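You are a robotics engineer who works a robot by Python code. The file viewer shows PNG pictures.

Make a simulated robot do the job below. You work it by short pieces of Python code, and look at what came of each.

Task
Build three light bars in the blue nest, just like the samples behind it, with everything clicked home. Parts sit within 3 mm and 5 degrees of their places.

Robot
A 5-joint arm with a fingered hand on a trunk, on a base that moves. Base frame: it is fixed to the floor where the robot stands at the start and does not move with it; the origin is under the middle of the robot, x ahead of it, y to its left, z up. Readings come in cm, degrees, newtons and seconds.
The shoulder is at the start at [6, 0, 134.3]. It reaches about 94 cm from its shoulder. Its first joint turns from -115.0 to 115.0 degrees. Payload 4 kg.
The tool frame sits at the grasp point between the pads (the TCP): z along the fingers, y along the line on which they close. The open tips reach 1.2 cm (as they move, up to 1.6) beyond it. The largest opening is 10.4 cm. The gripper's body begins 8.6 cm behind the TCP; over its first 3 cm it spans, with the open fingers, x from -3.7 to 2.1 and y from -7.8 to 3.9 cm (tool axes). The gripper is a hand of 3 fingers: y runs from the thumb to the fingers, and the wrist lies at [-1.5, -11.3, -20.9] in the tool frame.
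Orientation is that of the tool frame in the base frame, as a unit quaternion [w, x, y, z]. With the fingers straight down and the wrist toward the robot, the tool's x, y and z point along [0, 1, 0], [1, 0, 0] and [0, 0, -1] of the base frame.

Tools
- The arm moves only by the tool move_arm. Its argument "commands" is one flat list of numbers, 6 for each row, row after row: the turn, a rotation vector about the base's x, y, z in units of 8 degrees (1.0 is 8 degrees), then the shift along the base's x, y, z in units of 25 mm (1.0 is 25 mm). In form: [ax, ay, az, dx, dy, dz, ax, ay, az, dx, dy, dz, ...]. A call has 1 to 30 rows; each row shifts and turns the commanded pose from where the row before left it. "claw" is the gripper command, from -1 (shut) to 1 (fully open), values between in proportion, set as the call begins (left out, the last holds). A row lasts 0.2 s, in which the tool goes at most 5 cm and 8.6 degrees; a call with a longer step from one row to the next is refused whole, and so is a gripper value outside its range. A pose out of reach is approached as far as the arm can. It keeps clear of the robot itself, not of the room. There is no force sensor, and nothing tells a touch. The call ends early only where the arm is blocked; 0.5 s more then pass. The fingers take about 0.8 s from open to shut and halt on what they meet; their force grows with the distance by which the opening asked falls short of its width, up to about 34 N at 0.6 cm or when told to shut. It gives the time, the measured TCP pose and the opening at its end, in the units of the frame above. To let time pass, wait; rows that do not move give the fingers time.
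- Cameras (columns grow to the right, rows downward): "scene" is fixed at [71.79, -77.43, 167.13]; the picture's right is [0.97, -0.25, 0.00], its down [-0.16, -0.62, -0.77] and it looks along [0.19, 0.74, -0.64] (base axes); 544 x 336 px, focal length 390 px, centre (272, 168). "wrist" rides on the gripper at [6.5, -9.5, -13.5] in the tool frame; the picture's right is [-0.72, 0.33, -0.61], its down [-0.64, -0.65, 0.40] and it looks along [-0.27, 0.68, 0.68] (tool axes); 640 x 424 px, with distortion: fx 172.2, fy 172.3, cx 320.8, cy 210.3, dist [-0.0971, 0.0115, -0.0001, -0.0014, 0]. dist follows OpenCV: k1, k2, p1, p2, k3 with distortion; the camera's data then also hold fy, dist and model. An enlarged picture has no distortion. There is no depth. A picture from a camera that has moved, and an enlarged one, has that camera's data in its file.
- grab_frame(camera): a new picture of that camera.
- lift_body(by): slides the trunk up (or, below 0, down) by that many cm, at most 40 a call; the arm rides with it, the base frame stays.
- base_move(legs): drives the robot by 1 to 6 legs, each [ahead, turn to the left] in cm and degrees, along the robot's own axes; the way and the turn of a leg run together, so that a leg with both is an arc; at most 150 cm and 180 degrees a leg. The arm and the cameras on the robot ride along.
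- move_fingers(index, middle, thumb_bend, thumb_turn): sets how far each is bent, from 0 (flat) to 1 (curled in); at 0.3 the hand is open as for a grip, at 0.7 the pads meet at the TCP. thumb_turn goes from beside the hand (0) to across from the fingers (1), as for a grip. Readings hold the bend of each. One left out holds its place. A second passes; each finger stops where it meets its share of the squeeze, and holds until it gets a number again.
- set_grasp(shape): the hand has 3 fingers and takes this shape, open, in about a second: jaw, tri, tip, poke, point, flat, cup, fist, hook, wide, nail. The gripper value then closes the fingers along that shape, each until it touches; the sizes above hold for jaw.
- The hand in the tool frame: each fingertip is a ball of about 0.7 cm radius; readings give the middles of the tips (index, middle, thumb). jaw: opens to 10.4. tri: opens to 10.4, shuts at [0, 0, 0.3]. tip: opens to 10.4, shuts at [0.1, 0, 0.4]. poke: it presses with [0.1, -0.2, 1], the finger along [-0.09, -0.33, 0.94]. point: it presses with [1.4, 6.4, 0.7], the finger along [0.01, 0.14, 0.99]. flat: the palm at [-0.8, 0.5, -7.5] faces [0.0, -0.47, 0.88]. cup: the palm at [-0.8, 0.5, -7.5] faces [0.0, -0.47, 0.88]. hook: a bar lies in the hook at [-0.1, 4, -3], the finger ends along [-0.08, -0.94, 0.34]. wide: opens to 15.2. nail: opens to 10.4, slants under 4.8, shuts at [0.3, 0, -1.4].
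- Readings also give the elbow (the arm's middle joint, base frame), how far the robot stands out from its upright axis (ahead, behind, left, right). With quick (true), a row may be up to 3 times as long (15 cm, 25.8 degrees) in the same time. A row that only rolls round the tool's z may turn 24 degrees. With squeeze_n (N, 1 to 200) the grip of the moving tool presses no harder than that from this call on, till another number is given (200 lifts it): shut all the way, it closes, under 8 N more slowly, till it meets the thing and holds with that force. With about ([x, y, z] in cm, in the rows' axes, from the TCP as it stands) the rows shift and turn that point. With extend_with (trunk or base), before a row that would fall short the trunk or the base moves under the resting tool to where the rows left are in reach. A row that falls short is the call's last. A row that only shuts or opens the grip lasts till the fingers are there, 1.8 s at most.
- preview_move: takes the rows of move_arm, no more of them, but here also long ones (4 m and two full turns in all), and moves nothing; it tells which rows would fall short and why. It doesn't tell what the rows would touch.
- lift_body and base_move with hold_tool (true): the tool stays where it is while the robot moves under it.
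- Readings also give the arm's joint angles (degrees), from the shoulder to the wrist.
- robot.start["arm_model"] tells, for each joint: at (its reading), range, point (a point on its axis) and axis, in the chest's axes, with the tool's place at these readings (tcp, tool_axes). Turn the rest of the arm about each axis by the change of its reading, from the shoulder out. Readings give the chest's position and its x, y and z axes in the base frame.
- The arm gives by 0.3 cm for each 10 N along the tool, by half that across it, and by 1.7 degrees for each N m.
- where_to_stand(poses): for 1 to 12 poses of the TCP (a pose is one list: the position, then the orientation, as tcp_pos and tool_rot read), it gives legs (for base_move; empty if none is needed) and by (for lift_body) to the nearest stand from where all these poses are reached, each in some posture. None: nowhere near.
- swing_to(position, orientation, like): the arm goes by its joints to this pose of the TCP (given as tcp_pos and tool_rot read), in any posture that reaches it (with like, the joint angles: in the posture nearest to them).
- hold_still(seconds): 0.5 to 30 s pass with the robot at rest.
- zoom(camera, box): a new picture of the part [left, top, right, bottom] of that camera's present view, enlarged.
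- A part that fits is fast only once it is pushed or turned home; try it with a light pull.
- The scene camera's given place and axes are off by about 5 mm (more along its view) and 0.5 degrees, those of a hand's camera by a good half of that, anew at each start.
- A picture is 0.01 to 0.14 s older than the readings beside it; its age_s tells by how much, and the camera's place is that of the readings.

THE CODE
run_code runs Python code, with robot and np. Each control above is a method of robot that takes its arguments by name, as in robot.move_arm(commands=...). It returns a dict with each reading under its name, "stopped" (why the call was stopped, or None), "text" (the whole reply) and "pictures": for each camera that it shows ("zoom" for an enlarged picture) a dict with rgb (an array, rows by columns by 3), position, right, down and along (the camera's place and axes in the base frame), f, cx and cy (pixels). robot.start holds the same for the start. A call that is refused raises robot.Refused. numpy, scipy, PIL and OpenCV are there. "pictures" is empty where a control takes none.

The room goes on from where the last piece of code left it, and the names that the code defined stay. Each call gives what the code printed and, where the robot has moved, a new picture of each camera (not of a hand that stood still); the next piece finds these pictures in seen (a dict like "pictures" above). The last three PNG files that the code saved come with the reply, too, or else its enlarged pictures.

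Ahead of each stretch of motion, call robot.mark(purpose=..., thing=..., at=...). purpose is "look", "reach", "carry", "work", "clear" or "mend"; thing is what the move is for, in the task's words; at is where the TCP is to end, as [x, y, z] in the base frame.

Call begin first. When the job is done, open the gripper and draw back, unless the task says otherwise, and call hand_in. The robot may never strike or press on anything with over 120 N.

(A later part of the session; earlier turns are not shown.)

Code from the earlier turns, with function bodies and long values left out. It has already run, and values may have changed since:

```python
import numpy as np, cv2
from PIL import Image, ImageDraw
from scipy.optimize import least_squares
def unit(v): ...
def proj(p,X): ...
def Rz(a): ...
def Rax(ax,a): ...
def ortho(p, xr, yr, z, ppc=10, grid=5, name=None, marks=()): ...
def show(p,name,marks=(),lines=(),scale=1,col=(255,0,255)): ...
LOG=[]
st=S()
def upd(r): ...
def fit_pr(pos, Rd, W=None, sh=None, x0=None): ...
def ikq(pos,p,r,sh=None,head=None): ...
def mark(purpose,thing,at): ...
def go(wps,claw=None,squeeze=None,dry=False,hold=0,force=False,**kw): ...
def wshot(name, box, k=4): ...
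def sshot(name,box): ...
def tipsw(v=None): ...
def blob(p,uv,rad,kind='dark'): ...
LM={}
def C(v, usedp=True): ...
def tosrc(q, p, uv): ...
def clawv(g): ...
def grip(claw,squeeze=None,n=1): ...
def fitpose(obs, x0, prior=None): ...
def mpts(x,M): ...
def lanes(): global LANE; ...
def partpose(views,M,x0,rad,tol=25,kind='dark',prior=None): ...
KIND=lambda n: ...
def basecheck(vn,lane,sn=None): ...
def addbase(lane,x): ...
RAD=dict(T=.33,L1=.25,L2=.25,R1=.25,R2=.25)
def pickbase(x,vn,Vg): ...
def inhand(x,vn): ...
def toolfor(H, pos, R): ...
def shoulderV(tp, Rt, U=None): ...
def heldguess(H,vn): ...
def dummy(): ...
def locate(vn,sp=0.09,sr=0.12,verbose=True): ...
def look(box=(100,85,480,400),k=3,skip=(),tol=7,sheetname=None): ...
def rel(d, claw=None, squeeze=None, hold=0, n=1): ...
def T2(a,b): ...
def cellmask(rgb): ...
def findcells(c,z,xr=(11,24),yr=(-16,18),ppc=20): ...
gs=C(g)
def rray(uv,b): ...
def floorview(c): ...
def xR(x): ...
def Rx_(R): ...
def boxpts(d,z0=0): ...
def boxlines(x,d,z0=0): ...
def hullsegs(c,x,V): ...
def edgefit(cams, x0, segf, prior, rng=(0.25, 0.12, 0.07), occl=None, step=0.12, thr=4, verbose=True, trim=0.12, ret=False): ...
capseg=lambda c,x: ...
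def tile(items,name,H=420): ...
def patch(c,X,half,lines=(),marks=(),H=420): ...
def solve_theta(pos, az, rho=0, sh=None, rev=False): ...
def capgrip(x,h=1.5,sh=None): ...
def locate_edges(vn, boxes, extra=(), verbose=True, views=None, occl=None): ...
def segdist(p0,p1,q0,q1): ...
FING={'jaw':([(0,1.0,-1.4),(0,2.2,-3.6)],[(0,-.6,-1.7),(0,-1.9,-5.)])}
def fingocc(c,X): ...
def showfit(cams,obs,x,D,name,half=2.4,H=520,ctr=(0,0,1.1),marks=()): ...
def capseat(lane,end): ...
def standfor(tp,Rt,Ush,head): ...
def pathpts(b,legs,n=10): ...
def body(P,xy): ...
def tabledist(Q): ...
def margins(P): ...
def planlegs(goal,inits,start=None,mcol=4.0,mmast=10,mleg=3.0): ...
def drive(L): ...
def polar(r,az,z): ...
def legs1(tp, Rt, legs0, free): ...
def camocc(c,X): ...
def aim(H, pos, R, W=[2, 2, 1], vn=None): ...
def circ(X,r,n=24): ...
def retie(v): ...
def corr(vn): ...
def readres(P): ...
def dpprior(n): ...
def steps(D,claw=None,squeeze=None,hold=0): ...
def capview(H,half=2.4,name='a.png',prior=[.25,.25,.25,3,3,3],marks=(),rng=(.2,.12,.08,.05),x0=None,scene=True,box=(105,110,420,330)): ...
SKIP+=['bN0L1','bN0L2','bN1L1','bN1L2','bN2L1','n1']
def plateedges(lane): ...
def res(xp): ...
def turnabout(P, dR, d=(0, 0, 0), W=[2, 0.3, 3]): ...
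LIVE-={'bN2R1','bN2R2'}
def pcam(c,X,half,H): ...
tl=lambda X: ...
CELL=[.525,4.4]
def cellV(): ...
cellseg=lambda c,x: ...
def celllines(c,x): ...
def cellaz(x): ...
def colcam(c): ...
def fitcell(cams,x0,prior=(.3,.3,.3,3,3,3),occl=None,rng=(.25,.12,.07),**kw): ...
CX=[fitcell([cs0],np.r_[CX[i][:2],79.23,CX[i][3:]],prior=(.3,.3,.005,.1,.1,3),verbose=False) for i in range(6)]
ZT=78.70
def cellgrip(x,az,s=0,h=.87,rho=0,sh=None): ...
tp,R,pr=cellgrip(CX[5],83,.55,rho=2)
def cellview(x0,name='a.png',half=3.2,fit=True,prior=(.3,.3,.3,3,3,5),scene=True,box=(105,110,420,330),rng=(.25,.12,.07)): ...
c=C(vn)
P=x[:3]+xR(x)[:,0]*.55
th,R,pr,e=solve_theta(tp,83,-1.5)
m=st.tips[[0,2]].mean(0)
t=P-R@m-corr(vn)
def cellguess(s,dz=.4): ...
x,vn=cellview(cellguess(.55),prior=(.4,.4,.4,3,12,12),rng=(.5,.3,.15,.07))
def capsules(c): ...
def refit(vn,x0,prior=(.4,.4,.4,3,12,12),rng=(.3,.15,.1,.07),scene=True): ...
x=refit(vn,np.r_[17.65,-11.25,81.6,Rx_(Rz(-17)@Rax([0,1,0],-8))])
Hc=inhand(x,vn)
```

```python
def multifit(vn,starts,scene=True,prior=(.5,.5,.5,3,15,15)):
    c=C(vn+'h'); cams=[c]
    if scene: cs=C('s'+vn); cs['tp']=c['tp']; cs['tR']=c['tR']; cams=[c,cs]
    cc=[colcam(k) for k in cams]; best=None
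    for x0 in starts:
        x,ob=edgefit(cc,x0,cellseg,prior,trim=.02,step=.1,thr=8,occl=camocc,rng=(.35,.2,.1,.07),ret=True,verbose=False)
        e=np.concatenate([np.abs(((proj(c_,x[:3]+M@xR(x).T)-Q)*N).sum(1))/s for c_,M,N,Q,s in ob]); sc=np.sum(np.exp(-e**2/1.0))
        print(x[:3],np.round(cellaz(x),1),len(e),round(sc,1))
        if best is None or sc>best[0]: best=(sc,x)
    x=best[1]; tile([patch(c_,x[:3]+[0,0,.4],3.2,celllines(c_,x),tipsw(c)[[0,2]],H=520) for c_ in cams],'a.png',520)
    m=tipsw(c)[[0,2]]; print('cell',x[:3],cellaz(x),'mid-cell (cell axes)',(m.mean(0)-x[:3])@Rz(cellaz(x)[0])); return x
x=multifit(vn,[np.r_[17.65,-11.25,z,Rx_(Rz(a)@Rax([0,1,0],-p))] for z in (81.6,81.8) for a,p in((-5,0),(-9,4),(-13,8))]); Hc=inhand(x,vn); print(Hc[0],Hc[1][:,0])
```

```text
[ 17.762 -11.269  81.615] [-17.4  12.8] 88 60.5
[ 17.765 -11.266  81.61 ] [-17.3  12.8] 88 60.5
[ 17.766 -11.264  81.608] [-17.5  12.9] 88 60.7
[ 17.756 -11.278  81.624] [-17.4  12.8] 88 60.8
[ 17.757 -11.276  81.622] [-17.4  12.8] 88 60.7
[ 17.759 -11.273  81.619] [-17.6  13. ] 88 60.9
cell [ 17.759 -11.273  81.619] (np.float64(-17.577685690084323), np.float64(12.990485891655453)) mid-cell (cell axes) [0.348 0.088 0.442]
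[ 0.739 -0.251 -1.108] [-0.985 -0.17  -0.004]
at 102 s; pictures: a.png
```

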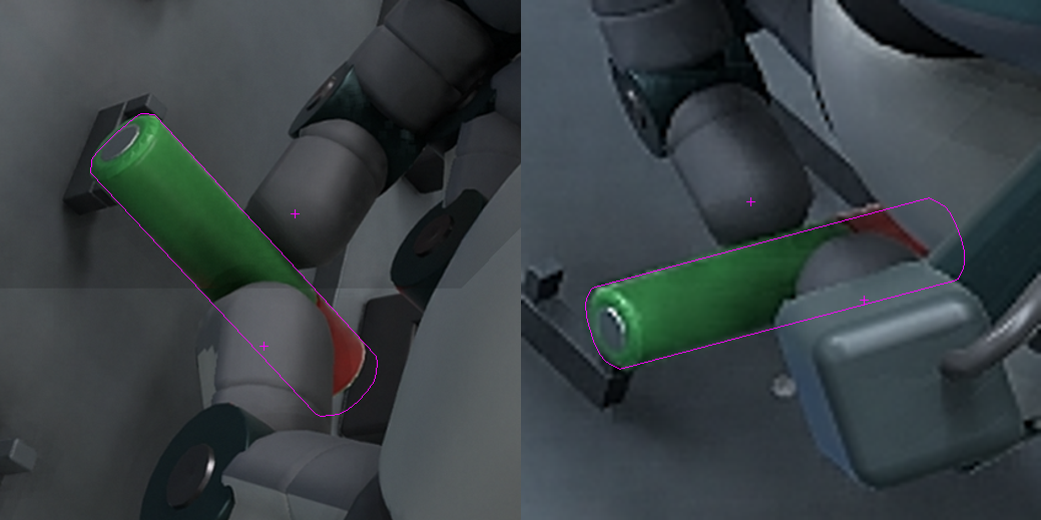

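```python
def gam(im,g=.6): return Image.fromarray((255*(np.array(im)/255.)**g).astype(np.uint8))
c=C(vn+'h'); E=x[:3]+xR(x)[:,0]*1.6
tile([gam(patch(c,E,1.6,celllines(c,x),H=520)),gam(patch(C('w41h'),CX[5][:3]+xR(CX[5])[:,0]*1.6,1.6,celllines(C('w41h'),CX[5]),H=520))],'a.png',520)
```

```text
at 102 s; pictures: a.png
```

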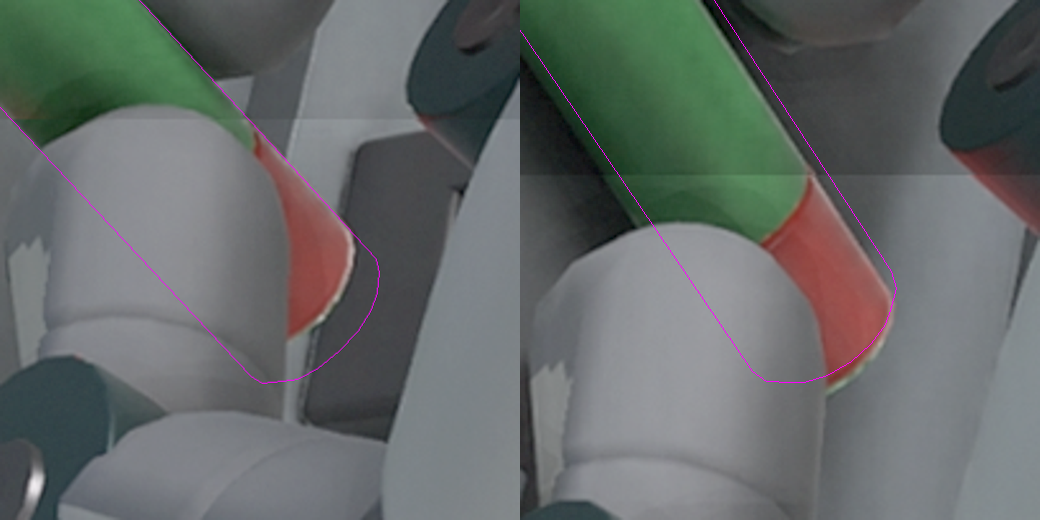

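```python
c=C(vn+'h'); X=x[:3]+xR(x)@[2.1,0.2,0.45]; o=c['position']; e=X+unit(o-X)*.45
print([round(segdist(o,e,a,b)-r,2) for a,b,r in capsules(c)])
cc=colcam(c); xx,ob=edgefit([cc],x,cellseg,(.5,.5,.5,3,15,15),trim=.02,step=.1,thr=8,occl=camocc,rng=(.35,),ret=True)
showfit([cc],ob,xx,None,'a.png',half=3,ctr=(0,0,0))
Image.fromarray(np.clip(cc['_g']*2,0,255).astype(np.uint8)).save('b.png')
```

```text
[np.float64(1.43), np.float64(2.2), np.float64(0.46), np.float64(0.01), np.float64(-0.33)]
fit [ 17.757 -11.273  81.625  -0.381 -14.382 -18.201] d [-0.002  0.     0.006 -0.027 -1.259 -0.873] n [75] inl 0.80
at 102 s; pictures: a.png, b.png
```

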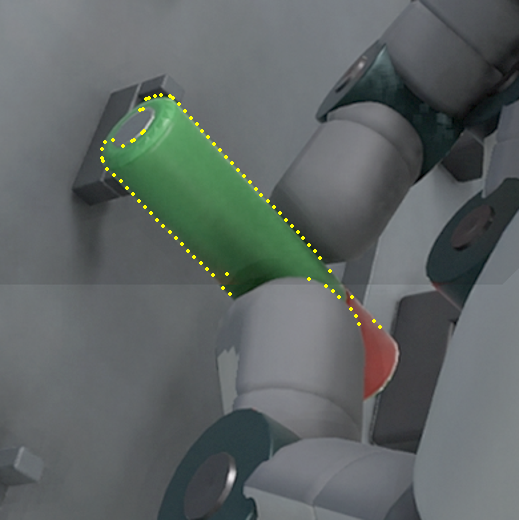

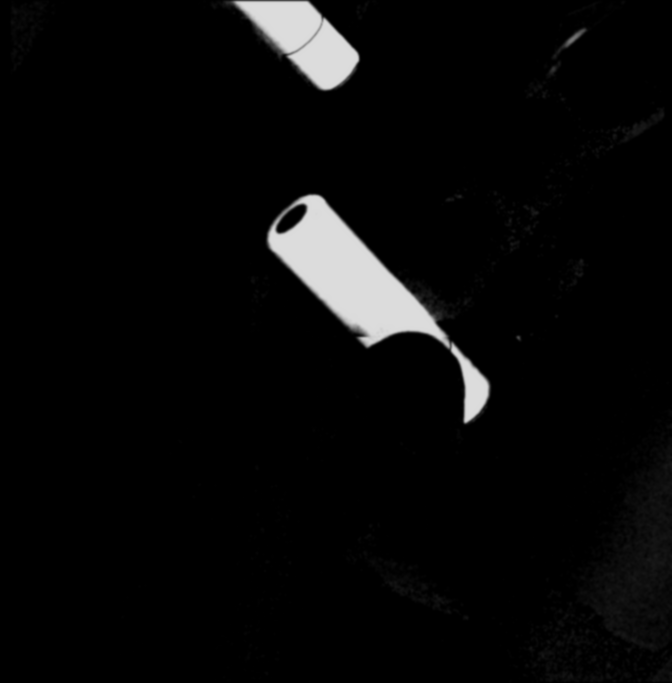

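```python
lib18=r'''
def polyd(poly,P):
    # signed distance of points to a convex polygon (outside +)
    a=poly; b=np.roll(poly,-1,0); e=b-a; n=np.c_[e[:,1],-e[:,0]]; n/=np.linalg.norm(n,axis=1)[:,None]+1e-12
    if ((poly.mean(0)-a[0])@n[0])>0: n=-n
    return (P@n.T-(a*n).sum(1)).max(1)
def cellV2():
    r,L=CELL; t=np.linspace(0,2*np.pi,40,endpoint=False)
    return np.vstack([np.c_[0*t+s*l,rr*np.cos(t),rr*np.sin(t)] for s in(-1,1) for l,rr in((L/2-.1,r),(L/2-.03,r-.03),(L/2,r-.1))])
def silh(c,x,V):
    uv=proj(c,x[:3]+V@xR(x).T); return uv[cv2.convexHull(uv.astype(np.float32),returnPoints=False)[:,0]]
def celloutline(c,x0,grow=.7):
    g=colcam(c)['_g'][...,0]; m=(g>55).astype(np.uint8); pp=c['f']/((x0[:3]-c['position'])@c['along'])
    roi=np.zeros_like(m); cv2.fillConvexPoly(roi,silh(c,x0,cellV2()).astype(np.int32),1); core=roi.copy(); k=int(grow*pp)*2+1
    roi=cv2.dilate(roi,cv2.getStructuringElement(cv2.MORPH_ELLIPSE,(k,k))); m&=roi
    m=cv2.morphologyEx(m,cv2.MORPH_OPEN,np.ones((3,3),np.uint8)); n,lab,s,_=cv2.connectedComponentsWithStats(m); keep=np.zeros_like(m)
    for i in range(1,n):
        if s[i,4]>.06*pp*pp and (core[lab==i].mean()>.4): keep[lab==i]=1
    if not keep.any(): return None,pp
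    P=np.vstack([k[:,0] for k in cv2.findContours(keep,cv2.RETR_EXTERNAL,cv2.CHAIN_APPROX_NONE)[0]]).astype(float)
    h=cv2.convexHull(P.astype(np.float32))[:,0].astype(float); return P[polyd(h,P)>-max(1.0,.025*pp)],pp
def fitcell2(cams,x0,prior=(.5,.5,.5,15,15),grow=.7,verbose=True):
    x0=np.array(x0,float); az,el=cellaz(x0); V=cellV2(); ob=[(c,)+celloutline(c,x0,grow) for c in cams]; ob=[o for o in ob if o[1] is not None]
    mk=lambda p:np.r_[p[:3],Rx_(Rz(p[3])@Rax([0,1,0],-p[4]))]; p0=np.r_[x0[:3],az,el]
    def res(p):
        r=[]
        for c,P,pp in ob:
            d=(polyd(silh(c,mk(p),V),P)+.5)/max(.6,.015*pp); r.append(d)
        return np.concatenate(r+[4*(p-p0)/np.array(prior)])
    p=least_squares(res,p0,loss='soft_l1',f_scale=2,diff_step=None,x_scale=[.1,.1,.1,2,2]).x
    s=least_squares(res,p,loss='cauchy',f_scale=1.0,x_scale=[.1,.1,.1,2,2]); p=s.x
    if verbose: print('cellfit',p,[len(o[1]) for o in ob],'inl %.2f'%np.mean(np.abs(s.fun)<1.5))
    return mk(p)
def cellview(x0,name='a.png',half=3.2,prior=(.5,.5,.5,15,15),scene=True,box=(105,110,420,330),vn=None,marks=(),grow=.7):
    if vn is None:
        vn=look(box,k=4,skip=SKIP,tol=10); wshot(vn+'h',[255,185,361,295],6)['pose']=vn
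        if scene: u,v=proj(gs,st.p); sshot('s'+vn,[int(u)-44,int(v)-22,int(u)+44,int(v)+32])
    c=C(vn+'h'); cams=[c]
    if callable(x0): x0=x0(vn)
    if scene: cams.append(C('s'+vn))
    x=fitcell2(cams,x0,prior,grow)
    tile([gam(patch(c_,x[:3]+[0,0,.3],half,celllines(c_,x),list(tipsw(c)[[0,2]])+list(marks),H=480),.8) for c_ in cams],name,480)
    m=tipsw(c)[[0,2]]; Hc=inhand(x,vn); print('tips z',m[:,2],'mid-cell (cell axes)',(m.mean(0)-x[:3])@xR(x),'in hand',Hc[0],Hc[1][:,0],'gap',st.gap); return x,vn
'''
open('lib18.py','w').write(lib18); exec(lib18)
x,vn=cellview(x,vn=vn); Hc=inhand(x,vn)
```

```text
cellfit [ 17.77  -11.157  81.508  -8.406   3.799] [334, 102] inl 0.87
tips z [81.965 82.156] mid-cell (cell axes) [ 0.399 -0.085  0.527] in hand [ 0.768 -0.138 -0.998] [-0.986 -0.02   0.163] gap 0.58
at 102 s; pictures: a.png
```

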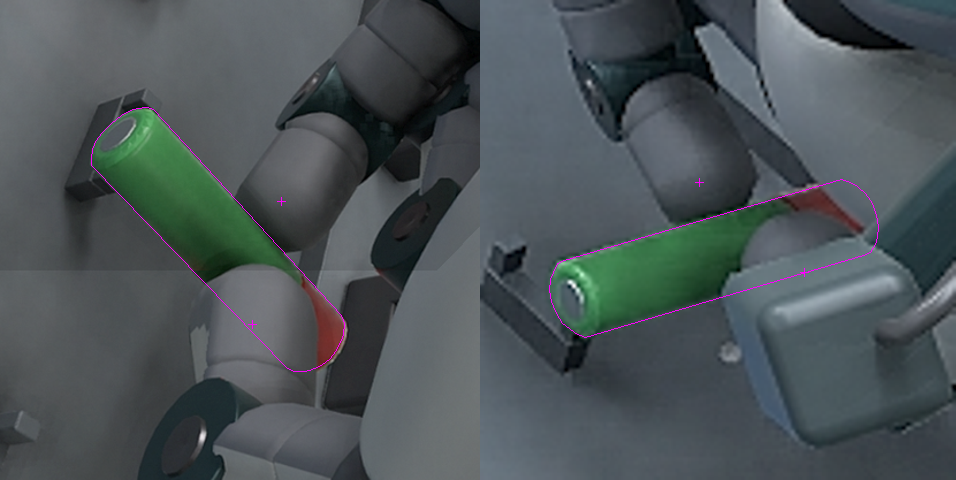

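```python
go([(st.p+[-1,-2,3],53,-15),(polar(47,72,86),53,-12)],v=3.5,blend=3,acc=1.0)
x,vn=cellview(lambda v:heldguess(Hc,v),scene=False); Hc=inhand(x,vn); print(st.tips,st.r['clock'])
```

```text
go 11 rows: tcp [  3.33  -36.607  85.9  ] err [ 0.052 -0.214 -0.1  ] [ 0.134 -0.063 -0.108] gap 0.45 stop None
["joints allow a turn about the tool's z of: [0.0, 0.0]"]
locate w43 8 pts dp [ 0.214  0.038  0.01   0.07  -0.006 -0.032] sd [0.022 0.039 0.038] rms 0.19
cellfit [  2.248 -36.57   86.766  -9.905   1.672] [390] inl 0.95
tips z [87.16  87.325] mid-cell (cell axes) [ 0.442 -0.022  0.464] in hand [ 0.855 -0.186 -0.926] [-0.995 -0.007  0.097] gap 0.45
[[ 0.45  0.72 -1.28]
 [-0.88 -0.32 -5.57]
 [ 0.29 -1.15 -1.41]] 104.7
at 105 s; pictures: scene, wrist, a.png
```

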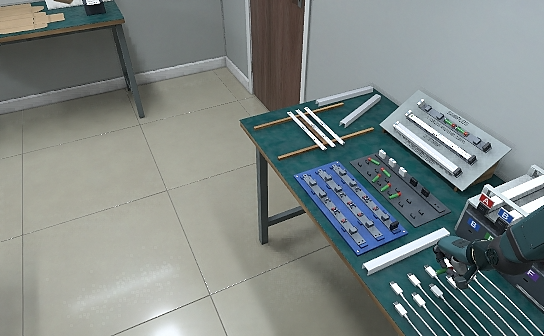

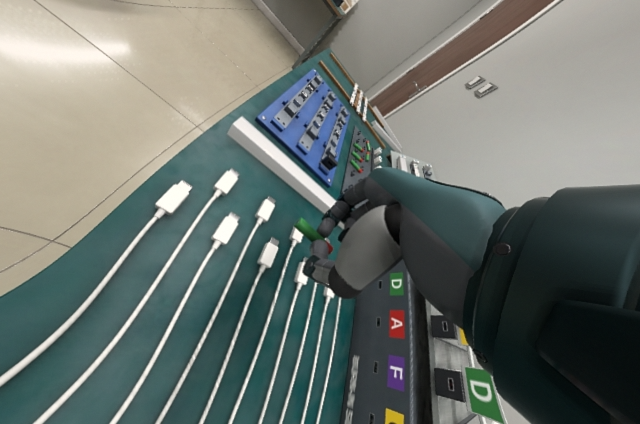

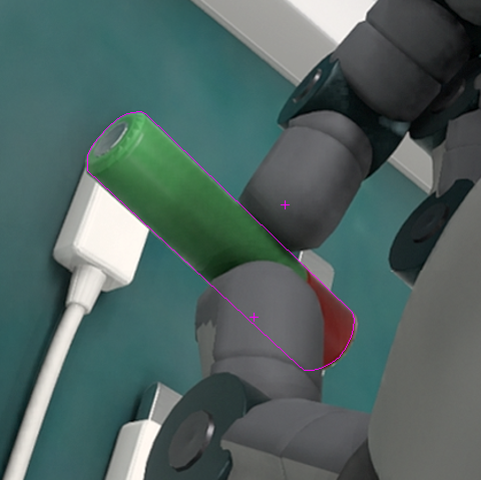

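```python
upd(robot.hold_still(seconds=3))
x,vn=cellview(lambda v:heldguess(Hc,v),scene=False); Hc=inhand(x,vn); print(st.tips,st.r['clock'])
```

```text
locate w44 8 pts dp [0.095 0.075 0.014 0.03  0.031 0.016] sd [0.022 0.04  0.039] rms 0.21
cellfit [  2.268 -36.516  86.716  -9.966   1.86 ] [393] inl 0.96
tips z [87.123 87.291] mid-cell (cell axes) [ 0.437 -0.034  0.477] in hand [ 0.849 -0.173 -0.911] [-0.996 -0.008  0.093] gap 0.45
[[ 0.45  0.72 -1.28]
 [-0.89 -0.28 -5.41]
 [ 0.29 -1.15 -1.41]] 107.7
at 108 s; pictures: scene, wrist, a.png
```

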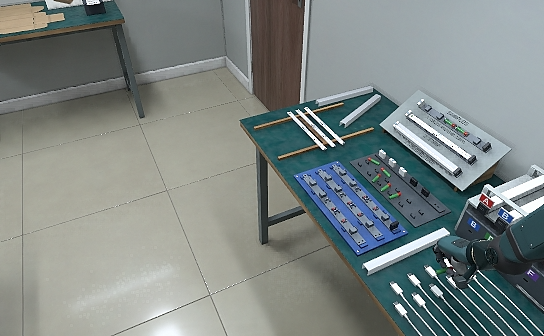

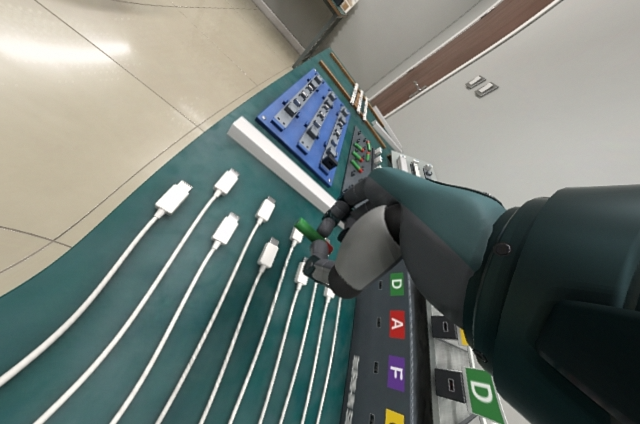

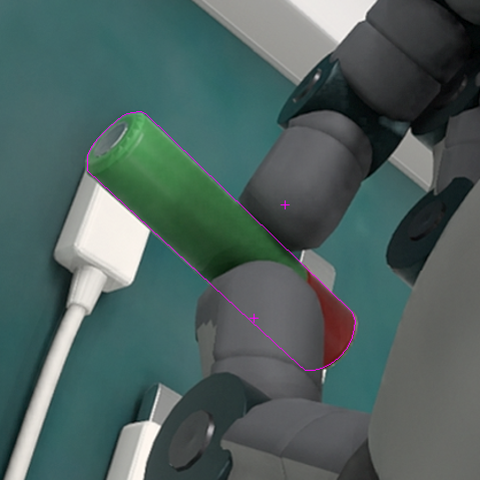

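```python
def platecentre(lane):
    L=capseat(lane,'L'); T=LM['bN%dT'%lane]; return L,T
c=C('w24'); zp=capseat(1,'L')[2]; print(zp,[capseat(i,'L') for i in range(3)],[capseat(i,'R') for i in range(2)])
ctr=(capseat(1,'L')+capseat(1,'R'))/2; print(ctr)
i1=ortho(c,[-2.5,1.8],[-10,6],zp,ppc=80,grid=1); i2=ortho(C('w43'),[-2.5,1.8],[-10,6],zp,ppc=80,grid=1); i3=ortho(C('w37f'),[-2.5,1.8],[-10,6],zp,ppc=80,grid=1)
Image.fromarray(np.vstack([np.array(i1),np.array(i3),np.array(ortho(C('s22'),[-2.5,1.8],[-10,6],zp,ppc=80,grid=1))])).save('a.png')
```

```text
79.536818062789 [array([-6.408, 13.673, 79.523]), array([-0.562, 13.626, 79.537]), array([ 5.237, 13.547, 79.531])] [array([ -6.239, -16.105,  79.523]), array([ -0.442, -16.16 ,  79.527])]
[-0.502 -1.267 79.532]
at 108 s; pictures: a.png
```

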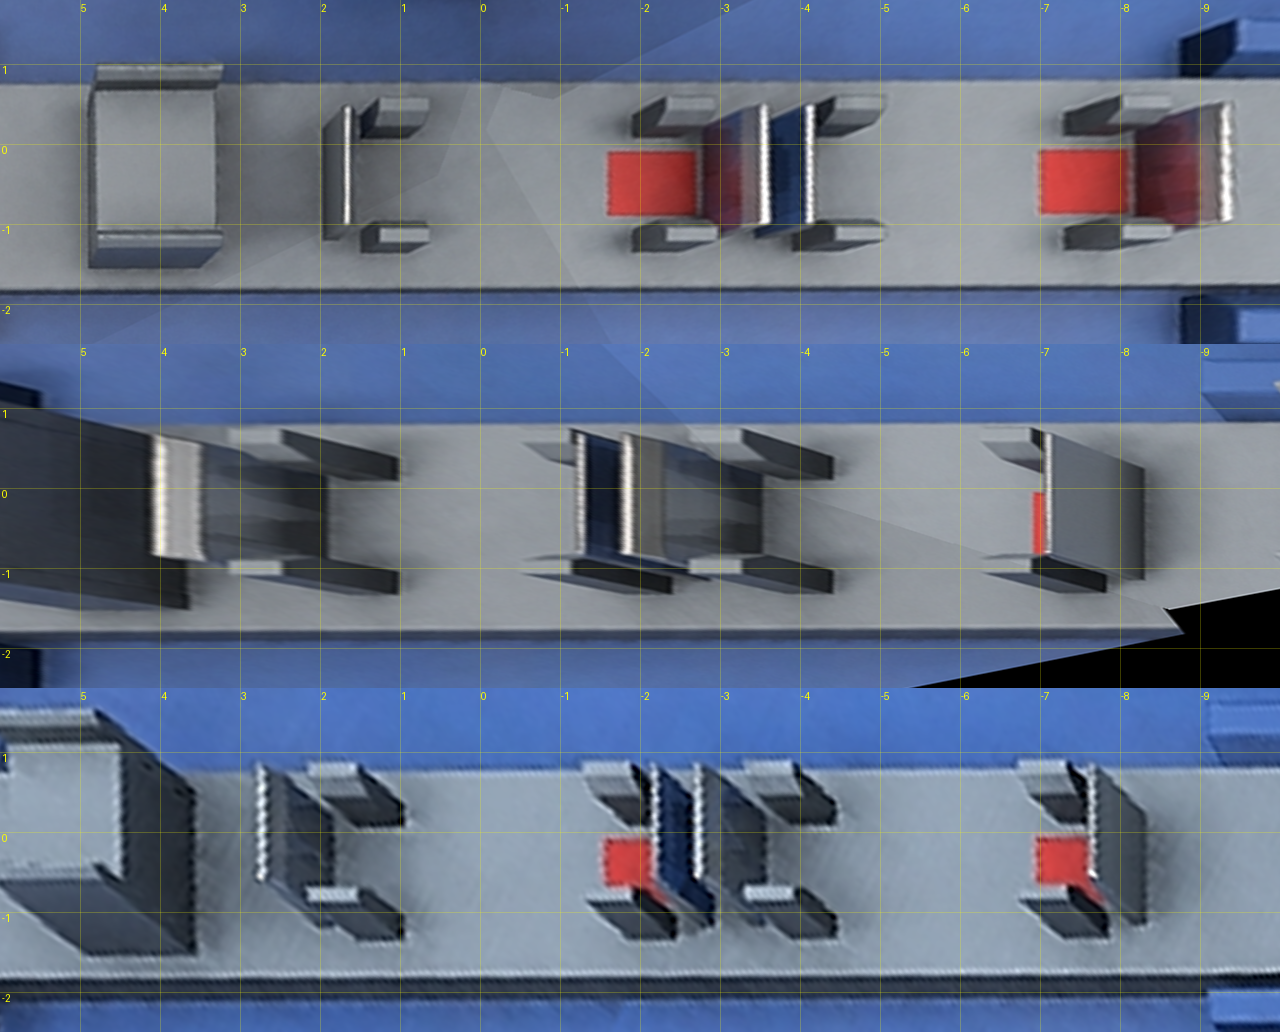

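```python
PLATE=[np.r_[(capseat(i,'L')+capseat(i,'R'))/2,0,0,np.degrees(np.arctan2(*( (capseat(i,'R')-capseat(i,'L'))[:2]*[1,-1])))] for i in range(3)]
PLATE[2]=np.r_[5.33,-1.23,79.53,0,0,.18]; print(np.array(PLATE))
HOLE=14.89
BASEM={'T':(0,16.49,0),'L1':(-.6,HOLE,0),'L2':(.6,HOLE,0),'R1':(-.6,-HOLE,0),'R2':(.6,-HOLE,0)}
def setplate(lane,x):
    PLATE[lane]=np.array(x,float)
    for n,X in mpts(PLATE[lane],BASEM).items(): LM['bN%d%s'%(lane,n)]=X
setplate(2,PLATE[2])
def bay(lane,k,h=.525): P=PLATE[lane]; return P[:3]+xR(P)@[0,(.82,-4.58)[k],h]
def celltool(Hc,pos,az,rho=0):
    # tool pose that lays the held cell level along az at pos, the hand upright about the cell's axis
    ax=Hc[1][:,0]; up=unit(np.array([0,0,-1.])-ax*(ax@[0,0,-1.])); Rc=np.c_[ax,np.cross(up,ax),up]
    Rt=Rz(az)@Rax([1,0,0],rho)@Rc.T; return pos-Rt@Hc[0],Rt
tp,Rt=celltool(Hc,bay(2,0),-90+PLATE[2][5]); b,sh=standfor(tp,Rt,-46,92); pr,e=fit_pr(tp,Rt,sh=sh); print(tp,b,sh,pr,ikq(tp,*pr,sh=sh,head=92))
L=planlegs(b,[[(-25,65),(60,41),(33,-27)]],mcol=3.5)
mark('carry','cell',tp)
drive(L)
pr,e=fit_pr(tp,Rt); print(pr,e,st.gap)
go([(polar(46,60,88),53,-10),(polar(48,15,87),*pr),(tp+[0,0,4.5],*pr),(tp+[0,0,1.7],*pr,2)],cyl=True,v=4.8,w=8.3,blend=3,acc=1.2)
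SKIP=[]
x,vn=cellview(lambda v:heldguess(Hc,v),box=(110,90,480,400)); Hc=inhand(x,vn); print(x[:3]-bay(2,0))
```

```text
[[-6.323 -1.216 79.523  0.     0.     0.325]
 [-0.502 -1.267 79.532  0.     0.     0.231]
 [ 5.33  -1.23  79.53   0.     0.     0.18 ]]
[ 5.51  -1.338 79.227] [-45.791  -2.529  92.   ] [-46.      3.467 112.21 ] [52.715 -8.838] (array([ 98.387,  45.776, 117.995, -21.057,  -8.838]), np.float64(42.172137808032396))
legs [[-25.69, 57.86], [41.25, 41.13], [56.26, -17.52]] cost 8.4 margins [np.float64(3.4), np.float64(9.6), np.float64(31.7)]
drive: base [-45.899  -2.325  92.23 ] err [-0.107  0.201  0.23 ] sh [-46.095   3.466 112.358] t 115.8 None []
[52.715 -8.828] [ 0.012 -0.001  0.008] 0.45
go 31 rows: tcp [ 5.394 -1.228 80.93 ] err [-0.116  0.111  0.003] [0.036 0.107 0.093] gap 0.43 stop None
["joints allow a turn about the tool's z of: [0.0, 0.0]"]
locate w45 10 pts dp [-0.031  0.067 -0.02   0.042  0.005 -0.012] sd [0.005 0.01  0.007] rms 0.36
cellfit [  5.51   -0.455  81.458 -95.759  15.74 ] [315, 75] inl 0.74
tips z [82.203 82.368] mid-cell (cell axes) [ 0.466 -0.295  0.729] in hand [ 0.715  0.067 -0.556] [-0.977 -0.111 -0.182] gap 0.43
[ 0.183 -0.045  1.403]
at 123 s; pictures: scene, wrist, a.png
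```

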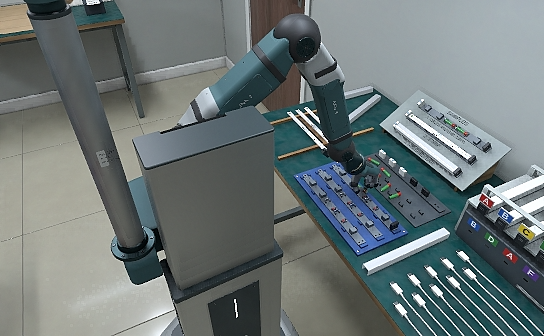

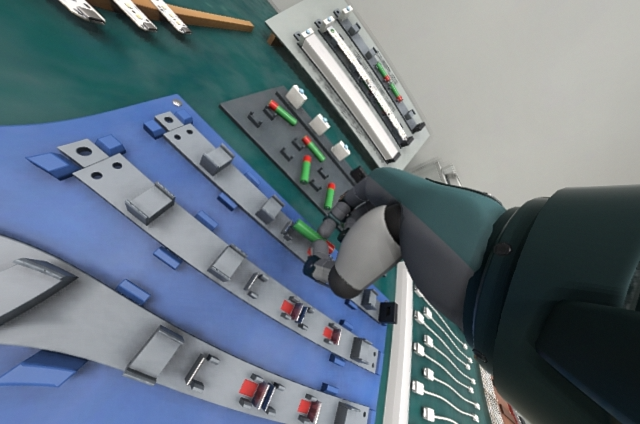

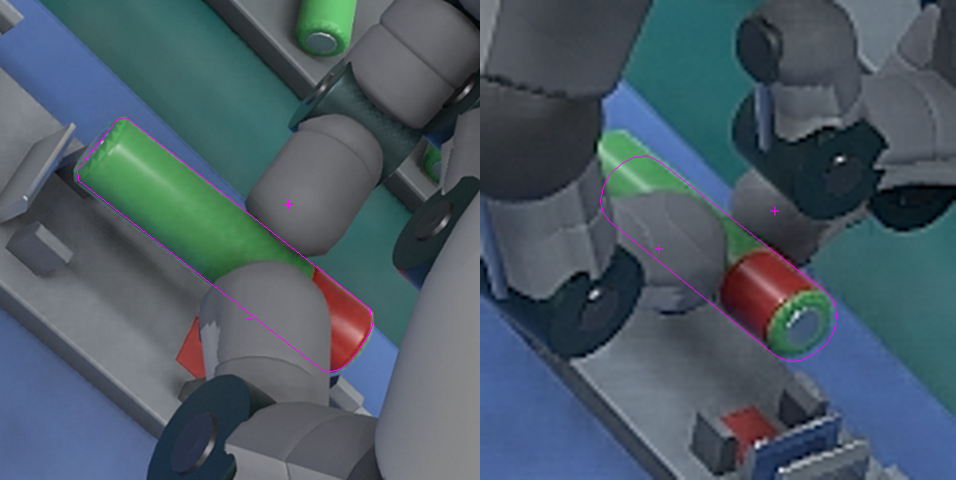

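```python
x0=np.r_[x[:3]+[-.05,.1,.15],Rx_(Rz(-91)@Rax([0,1,0],-6))]
x,vn=cellview(x0,vn=vn,grow=.9); Hc=inhand(x,vn); print(x[:3]-bay(2,0))
cs=C('s'+vn); P,pp=celloutline(cs,x); q=pcam(cs,x[:3],3.2,480); im=show(q,None); d=ImageDraw.Draw(im)
for u in P: w=(u-[cs['cx'],cs['cy']])*q['f']/cs['f']+[q['cx'],q['cy']]; d.ellipse([w[0]-1.5,w[1]-1.5,w[0]+1.5,w[1]+1.5],fill=(255,255,0))
im.save('b.png')
```

```text
cellfit [  5.509  -0.454  81.459 -95.706  15.685] [312, 75] inl 0.74
tips z [82.203 82.368] mid-cell (cell axes) [ 0.465 -0.294  0.728] in hand [ 0.716  0.066 -0.557] [-0.977 -0.11  -0.181] gap 0.43
[ 0.181 -0.044  1.404]
at 123 s; pictures: a.png, b.png
```

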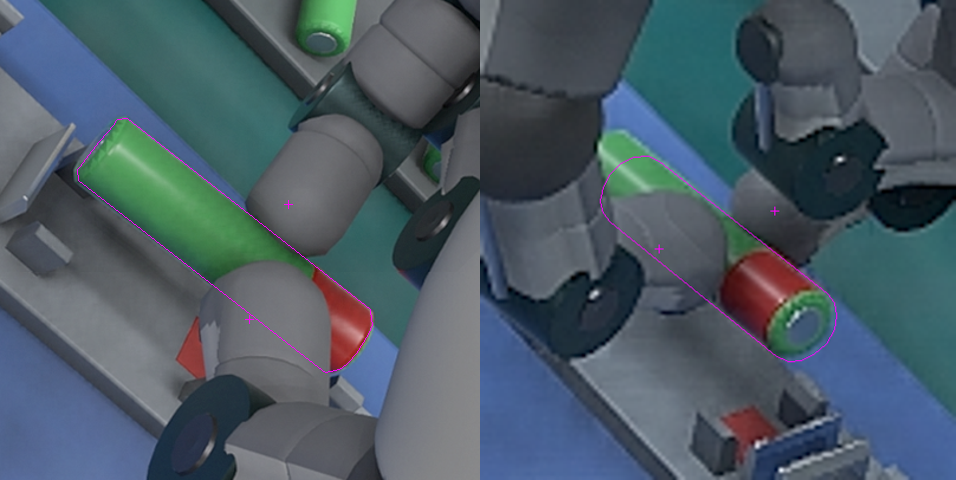

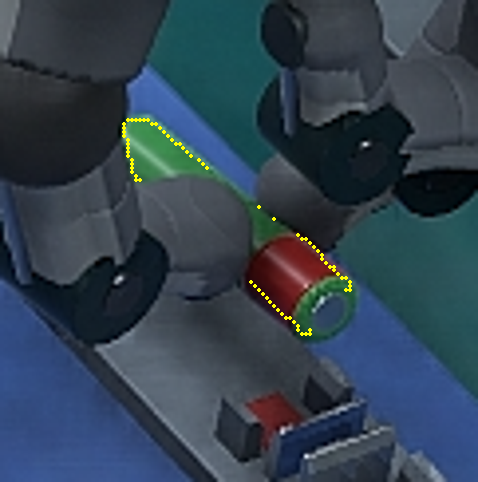

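```python
src=open('lib18.py').read()
src=src.replace("m=cv2.morphologyEx(m,cv2.MORPH_OPEN,np.ones((3,3),np.uint8)); n,lab","m=(cv2.morphologyEx(m,cv2.MORPH_CLOSE,np.ones((3,3),np.uint8))); n,lab").replace("m=(g>55)","m=(g>(50 if c['cam']=='wrist' else 40))").replace("mean()>.4)","mean()>.55)")
src=src.replace("/max(.6,.015*pp); r.append(d)","/max(.45,.02*pp); r.append(d*(1 if c['cam']=='wrist' else 1.0))")
open('lib18.py','w').write(src); exec(src)
cams=[C(vn+'h'),C('s'+vn)]; x0=np.r_[5.4,-.35,81.7,Rx_(Rz(-91)@Rax([0,1,0],-8))]
ob=[(c,)+celloutline(c,x0,.9) for c in cams]
def res(p):
    CELL[:]=p[5:7]; V=cellV2(); xx=np.r_[p[:3],Rx_(Rz(p[3])@Rax([0,1,0],-p[4]))]
    return np.concatenate([(polyd(silh(c,xx,V),P)+.5)/max(.45,.02*pp) for c,P,pp in ob])
p=least_squares(res,[5.4,-.35,81.7,-91,8,.525,4.45],loss='soft_l1',x_scale=[.1,.1,.1,2,2,.02,.05]).x
s=least_squares(res,p,loss='cauchy',x_scale=[.1,.1,.1,2,2,.02,.05]); p=s.x; print(p,np.mean(np.abs(s.fun)<1.5)); CELL[:]=p[5:7]
xx=np.r_[p[:3],Rx_(Rz(p[3])@Rax([0,1,0],-p[4]))]; ims=[]
for c,P,pp in ob:
    q=pcam(c,xx[:3],3,520); im=show(q,None,[],celllines(c,xx)); d=ImageDraw.Draw(im)
    for u in P: w=(u-[c['cx'],c['cy']])*q['f']/c['f']+[q['cx'],q['cy']]; d.ellipse([w[0]-1,w[1]-1,w[0]+1,w[1]+1],fill=(255,255,0))
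    ims.append(im)
tile(ims,'a.png',520); print(inhand(xx,vn)[0],inhand(xx,vn)[1][:,0])
```

```text
[  5.309  -0.327  81.74  -90.875  10.038   0.497   4.384] 0.9112271540469974
[ 0.819 -0.132 -0.849] [-0.996 -0.03  -0.083]
at 123 s; pictures: a.png
```

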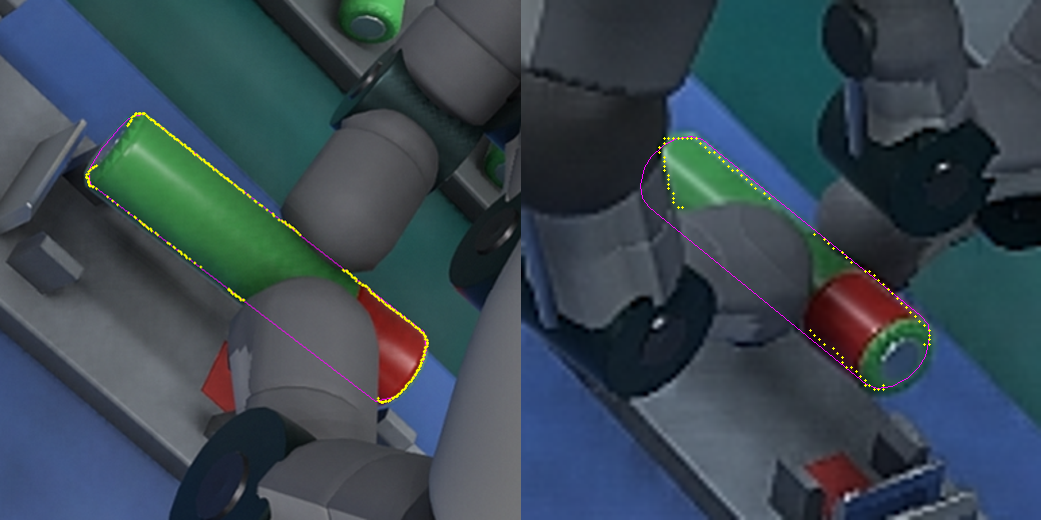

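```python
CELL[:]=(.5,4.385); x=xx; Hc=inhand(x,vn); d=bay(2,0)-x[:3]; print(d)
steps([(d[0],d[1],-.4),(0,0,-.35),(0,0,-.2)])
x,vn=cellview(lambda v:heldguess(Hc,v),box=(110,90,480,400)); Hc=inhand(x,vn); print(x[:3]-bay(2,0))
```

```text
[ 0.018 -0.083 -1.685]
steps: tcp [ 5.598 -1.381 80.08 ] moved [ 0.204 -0.153 -0.85 ] asked [ 0.018 -0.083 -0.95 ] gap 0.43 None t 123.9
locate w46 10 pts dp [ 0.061 -0.003  0.074  0.097 -0.022 -0.063] sd [0.005 0.009 0.006] rms 3.11
dropped ['c0']
locate w46 9 pts dp [ 0.058 -0.008  0.073  0.118 -0.    -0.07 ] sd [0.005 0.009 0.006] rms 0.38
cellfit [  5.395  -0.511  80.828 -90.388   9.527] [352, 86] inl 0.90
tips z [81.309 81.474] mid-cell (cell axes) [ 0.416 -0.123  0.501] in hand [ 0.802 -0.125 -0.83 ] [-0.997 -0.02  -0.072] gap 0.43
[ 0.068 -0.101  0.773]
at 124 s; pictures: scene, wrist, a.png
```

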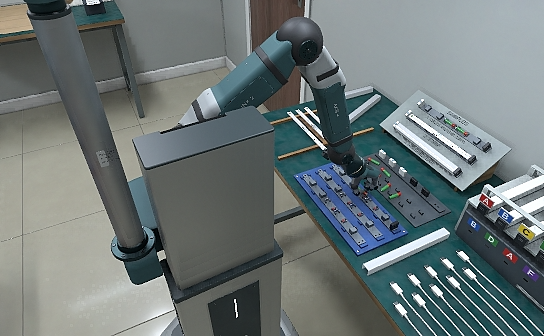

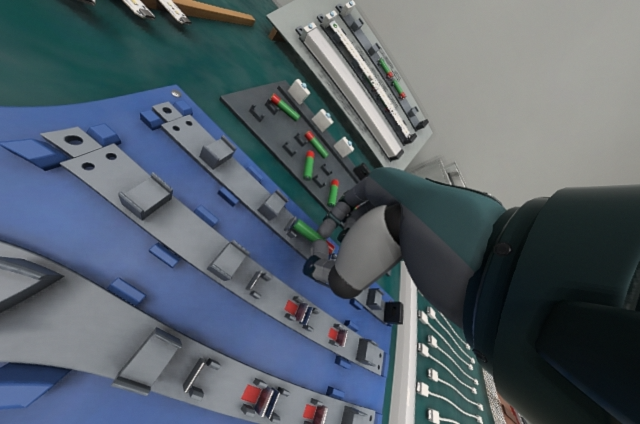

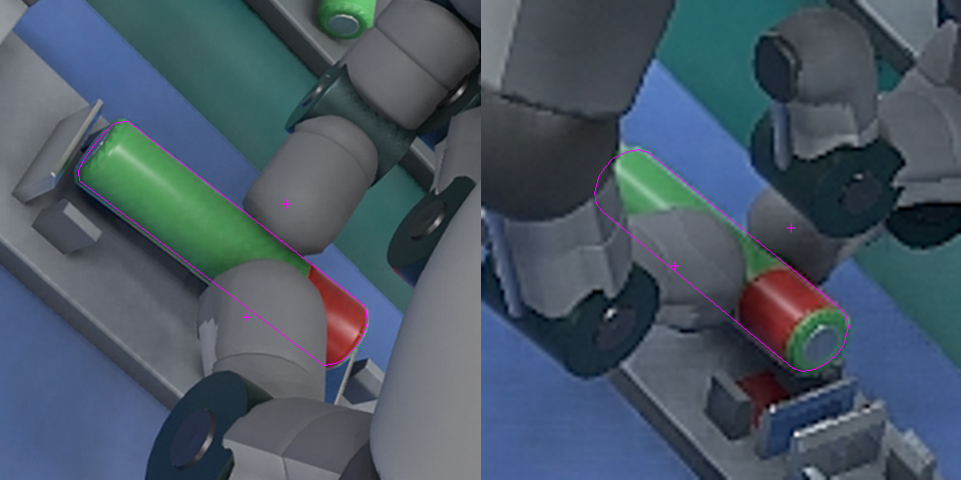

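```python
mark('work','cell',st.p+[0,0,-.9])
steps([(-.06,.11,-.2),(0,0,-.25),(0,0,-.25),(0,0,-.2)],hold=1)
x,vn=cellview(lambda v:np.r_[heldguess(Hc,v)[:3],Rx_(Rz(-90)@Rax([0,1,0],-3))],box=(110,90,480,400)); Hc=inhand(x,vn); print(x[:3]-bay(2,0))
```

```text
steps: tcp [ 5.435 -1.226 79.27 ] moved [-0.163  0.155 -0.81 ] asked [-0.06  0.11 -0.9 ] gap 0.48 None t 125.4
locate w47 7 pts dp [-0.001  0.024  0.05  -0.032  0.031 -0.041] sd [0.008 0.014 0.008] rms 1.54
dropped ['c1']
locate w47 6 pts dp [-0.007  0.013  0.052  0.02   0.06  -0.029] sd [0.008 0.014 0.008] rms 1.08
cellfit [  5.3    -0.38   80.451 -91.046   1.611] [323, 103] inl 0.89
tips z [80.636 80.853] mid-cell (cell axes) [0.449 0.004 0.281] in hand [ 0.796 -0.236 -1.238] [-0.997 -0.031  0.064] gap 0.48
[-0.028  0.03   0.396]
at 125 s; pictures: scene, wrist, a.png
```

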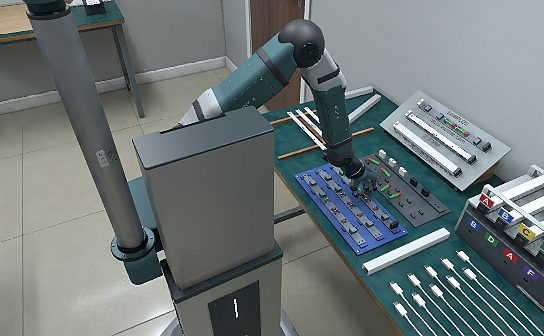

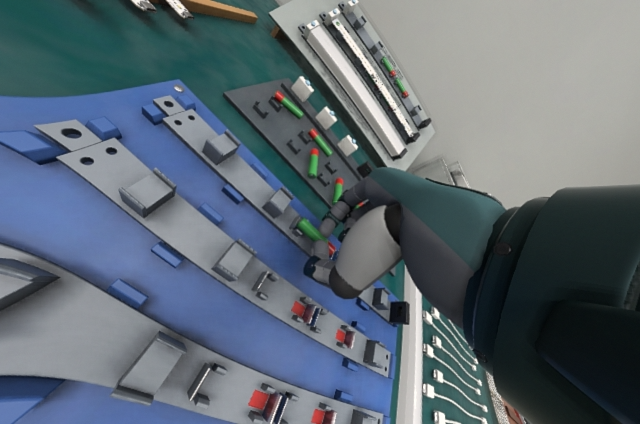

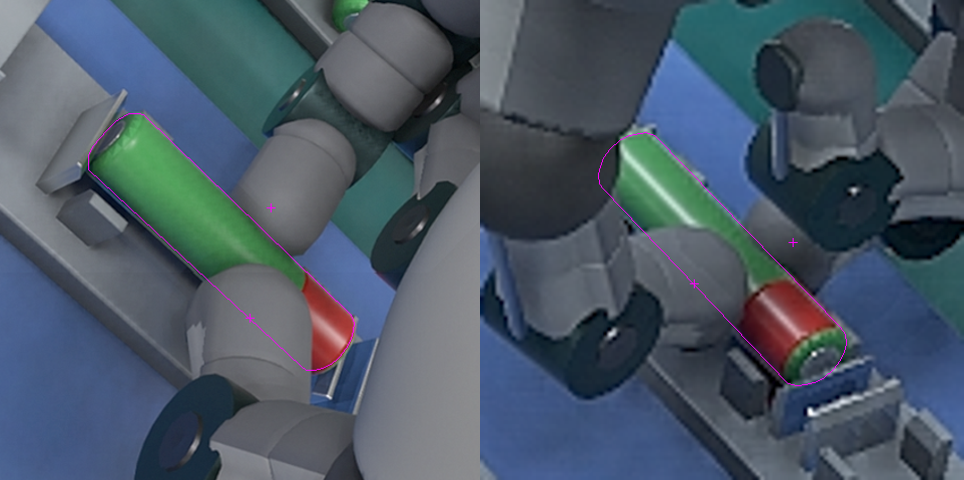

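```python
steps([(0,0,0),(0,0,-.25),(0,0,-.25),(0,0,-.25),(0,0,-.25)],claw=-1,squeeze=25,hold=1)
x,vn=cellview(np.r_[bay(2,0)+[0,0,.15],0,0,-90],box=(110,90,480,400)); Hc=inhand(x,vn); print(x[:3]-bay(2,0),C(vn)['tp'])
```

```text
steps: tcp [ 5.471 -1.202 78.75 ] moved [ 0.035  0.024 -0.52 ] asked [ 0.  0. -1.] gap 0.36 None t 126.7
locate w48 7 pts dp [ 0.102  0.088 -0.045  0.013 -0.029 -0.088] sd [0.008 0.014 0.007] rms 1.51
cellfit [  5.271  -0.362  80.124 -88.76    0.075] [322, 107] inl 0.84
tips z [80.202 80.421] mid-cell (cell axes) [0.474 0.01  0.187] in hand [ 0.789 -0.247 -1.352] [-0.996  0.012  0.091] gap 0.36
[-0.056  0.048  0.069] [ 5.54  -1.27  78.853]
at 127 s; pictures: scene, wrist, a.png
```

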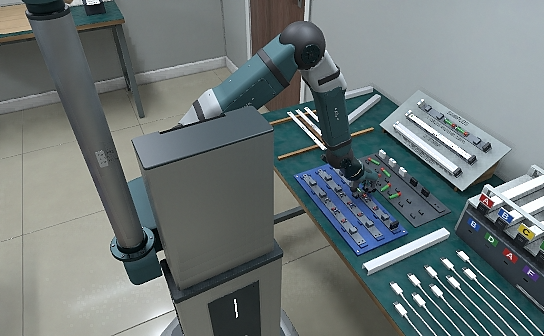

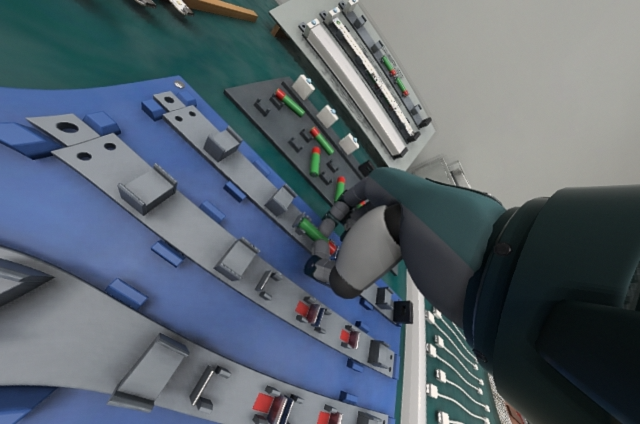

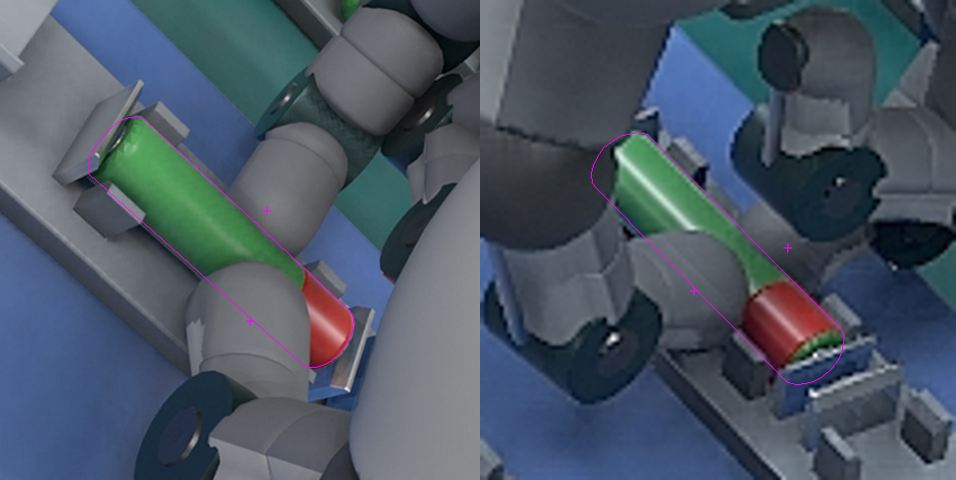

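```python
steps([(0,0,.45),(0,0,.1)],claw=clawv(1.7),squeeze=34,hold=1)
steps([(0,.2,.8),(0,.2,.6)])
grip(-1,34); m=st.tips[[0,2]].mean(0); print(m)
B=bay(2,0); t=B+[0,0,.525+.85]-st.R@m; print(t-st.p)
x,vn=cellview(np.r_[B,0,0,-90],box=(110,90,480,400),prior=(.1,.1,.3,1,3)); print(x[:3]-B)
```

```text
steps: tcp [ 5.355 -1.22  78.8  ] moved [-0.116 -0.018  0.05 ] asked [0.   0.   0.55] gap 2.29 None t 127.8
steps: tcp [ 5.437 -0.961 80.05 ] moved [0.082 0.259 1.25 ] asked [0.  0.4 1.4] gap 1.86 None t 128.8
grip: tcp [ 5.429 -0.949 80.05 ] gap 0.0 tips [[0.4, 0.53, -1.29], [-0.84, -0.41, -4.66], [0.22, -0.73, -1.35]] None t 130.1
[ 0.31 -0.1  -1.32]
[0.004 0.113 0.093]
locate w49 10 pts dp [ 0.027 -0.037  0.049  0.088 -0.019  0.04 ] sd [0.009 0.013 0.008] rms 4.53
dropped ['bN1L2', 'bN2L1', 'bN2L2', 'bN2T', 'n2']
locate w49 5 pts dp [ 0.009  0.011  0.062  0.055 -0.03   0.049] sd [0.014 0.022 0.013] rms 0.14
cellfit [  5.062  -0.355  80.371 -89.937   1.99 ] [221, 71] inl 0.74
tips z [81.326 81.402] mid-cell (cell axes) [0.166 0.27  0.988] in hand [ 0.535 -0.368 -0.343] [-0.998 -0.015  0.056] gap 0.0
[-0.265  0.055  0.316]
at 130 s; pictures: scene, wrist, a.png
```

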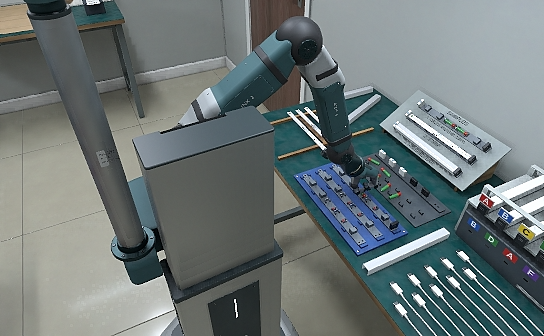

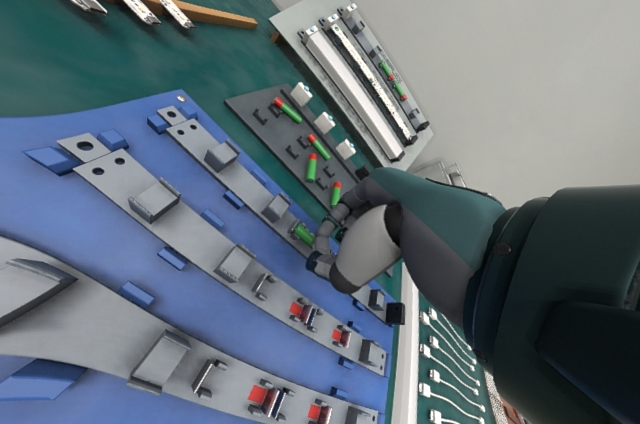

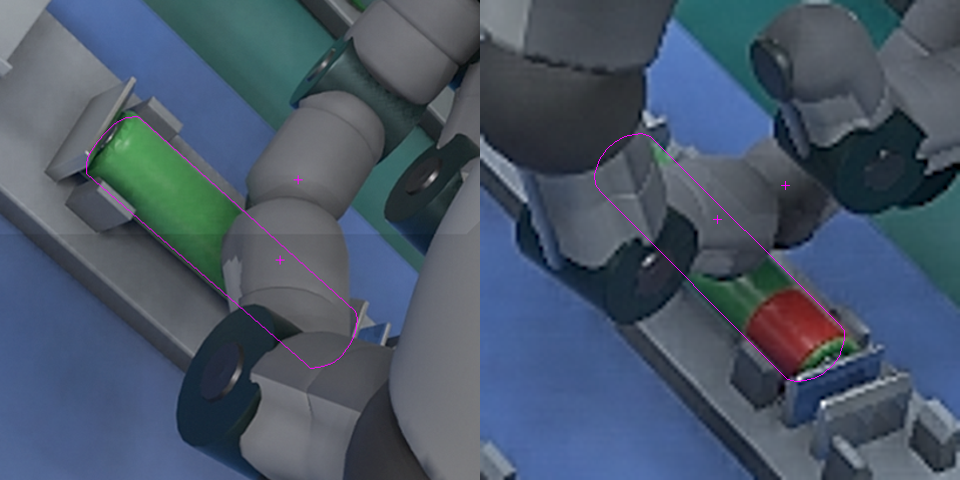

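```python
mark('mend','cell',st.p+[0,0,.6])
steps([(0,.05,.3),(0,.05,.25)],claw=clawv(.9),hold=1)
def updplates(lanes=(0,1,2),show_=None):
    sshot('sp',[290,150,420,260])
    for i in lanes:
        M={k:BASEM[k] for k in BASEM if 'bN%d%s'%(i,k) in LIVE}; ob=[]; c=C('sp')
        for n,X in mpts(PLATE[i],M).items():
            uv=proj(c,X); r=blob(c,uv,max(3,c['f']/((X-c['position'])@c['along'])*RAD[n]))
            if r is not None and np.hypot(*(r-uv))<5: ob.append((c,M[n],r,.4))
        if ob:
            p0=PLATE[i].copy(); print('plate',i,len(ob),end=' '); x=fitpose(ob,p0,[.1,.2,.003,.01,.02,.15]); x[2:5]=p0[2:5]; print('   shift',x-p0); setplate(i,x)
    if show_: show(C('sp'),show_,[LM[k] for k in LIVE if k.startswith('bN')],scale=1.3)
x,vn=cellview(np.r_[B,0,0,-90],box=(110,90,480,400),prior=(.1,.1,.3,1,3)); print(x[:3]-B)
updplates(show_='b.png')
```

```text
steps: tcp [ 5.443 -0.83  80.61 ] moved [0.014 0.12  0.56 ] asked [0.   0.1  0.55] gap 0.84 None t 130.9
locate w50 8 pts dp [ 0.006 -0.065  0.14  -0.022  0.004  0.117] sd [0.005 0.011 0.008] rms 3.28
dropped ['bN2L2']
locate w50 7 pts dp [ 0.007 -0.05   0.138 -0.063 -0.018  0.102] sd [0.005 0.011 0.008] rms 0.17
cellfit [  4.978  -0.317  80.49  -90.04    2.297] [236, 84] inl 0.78
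tips z [81.975 82.083] mid-cell (cell axes) [0.132 0.46  1.535] in hand [ 0.515 -0.456  0.09 ] [-0.999 -0.018  0.049] gap 0.84
[-0.349  0.093  0.435]
plate 0 5 pose [-6.324 -1.217 79.523  0.001  0.     0.328] sd [0.011 0.012 0.003 0.01  0.02  0.038] rms 0.11
   shift [-0.001 -0.001  0.     0.     0.     0.003]
plate 1 5 pose [-0.501 -1.266 79.532  0.001  0.     0.229] sd [0.011 0.012 0.003 0.01  0.02  0.039] rms 0.15
   shift [ 0.     0.001  0.     0.     0.    -0.001]
plate 2 3 pose [ 5.262 -1.144 79.53  -0.     0.     0.213] sd [0.04  0.019 0.003 0.01  0.02  0.138] rms 0.26
   shift [-0.068  0.086  0.     0.     0.     0.033]
at 131 s; pictures: scene, wrist, a.png, b.png
```

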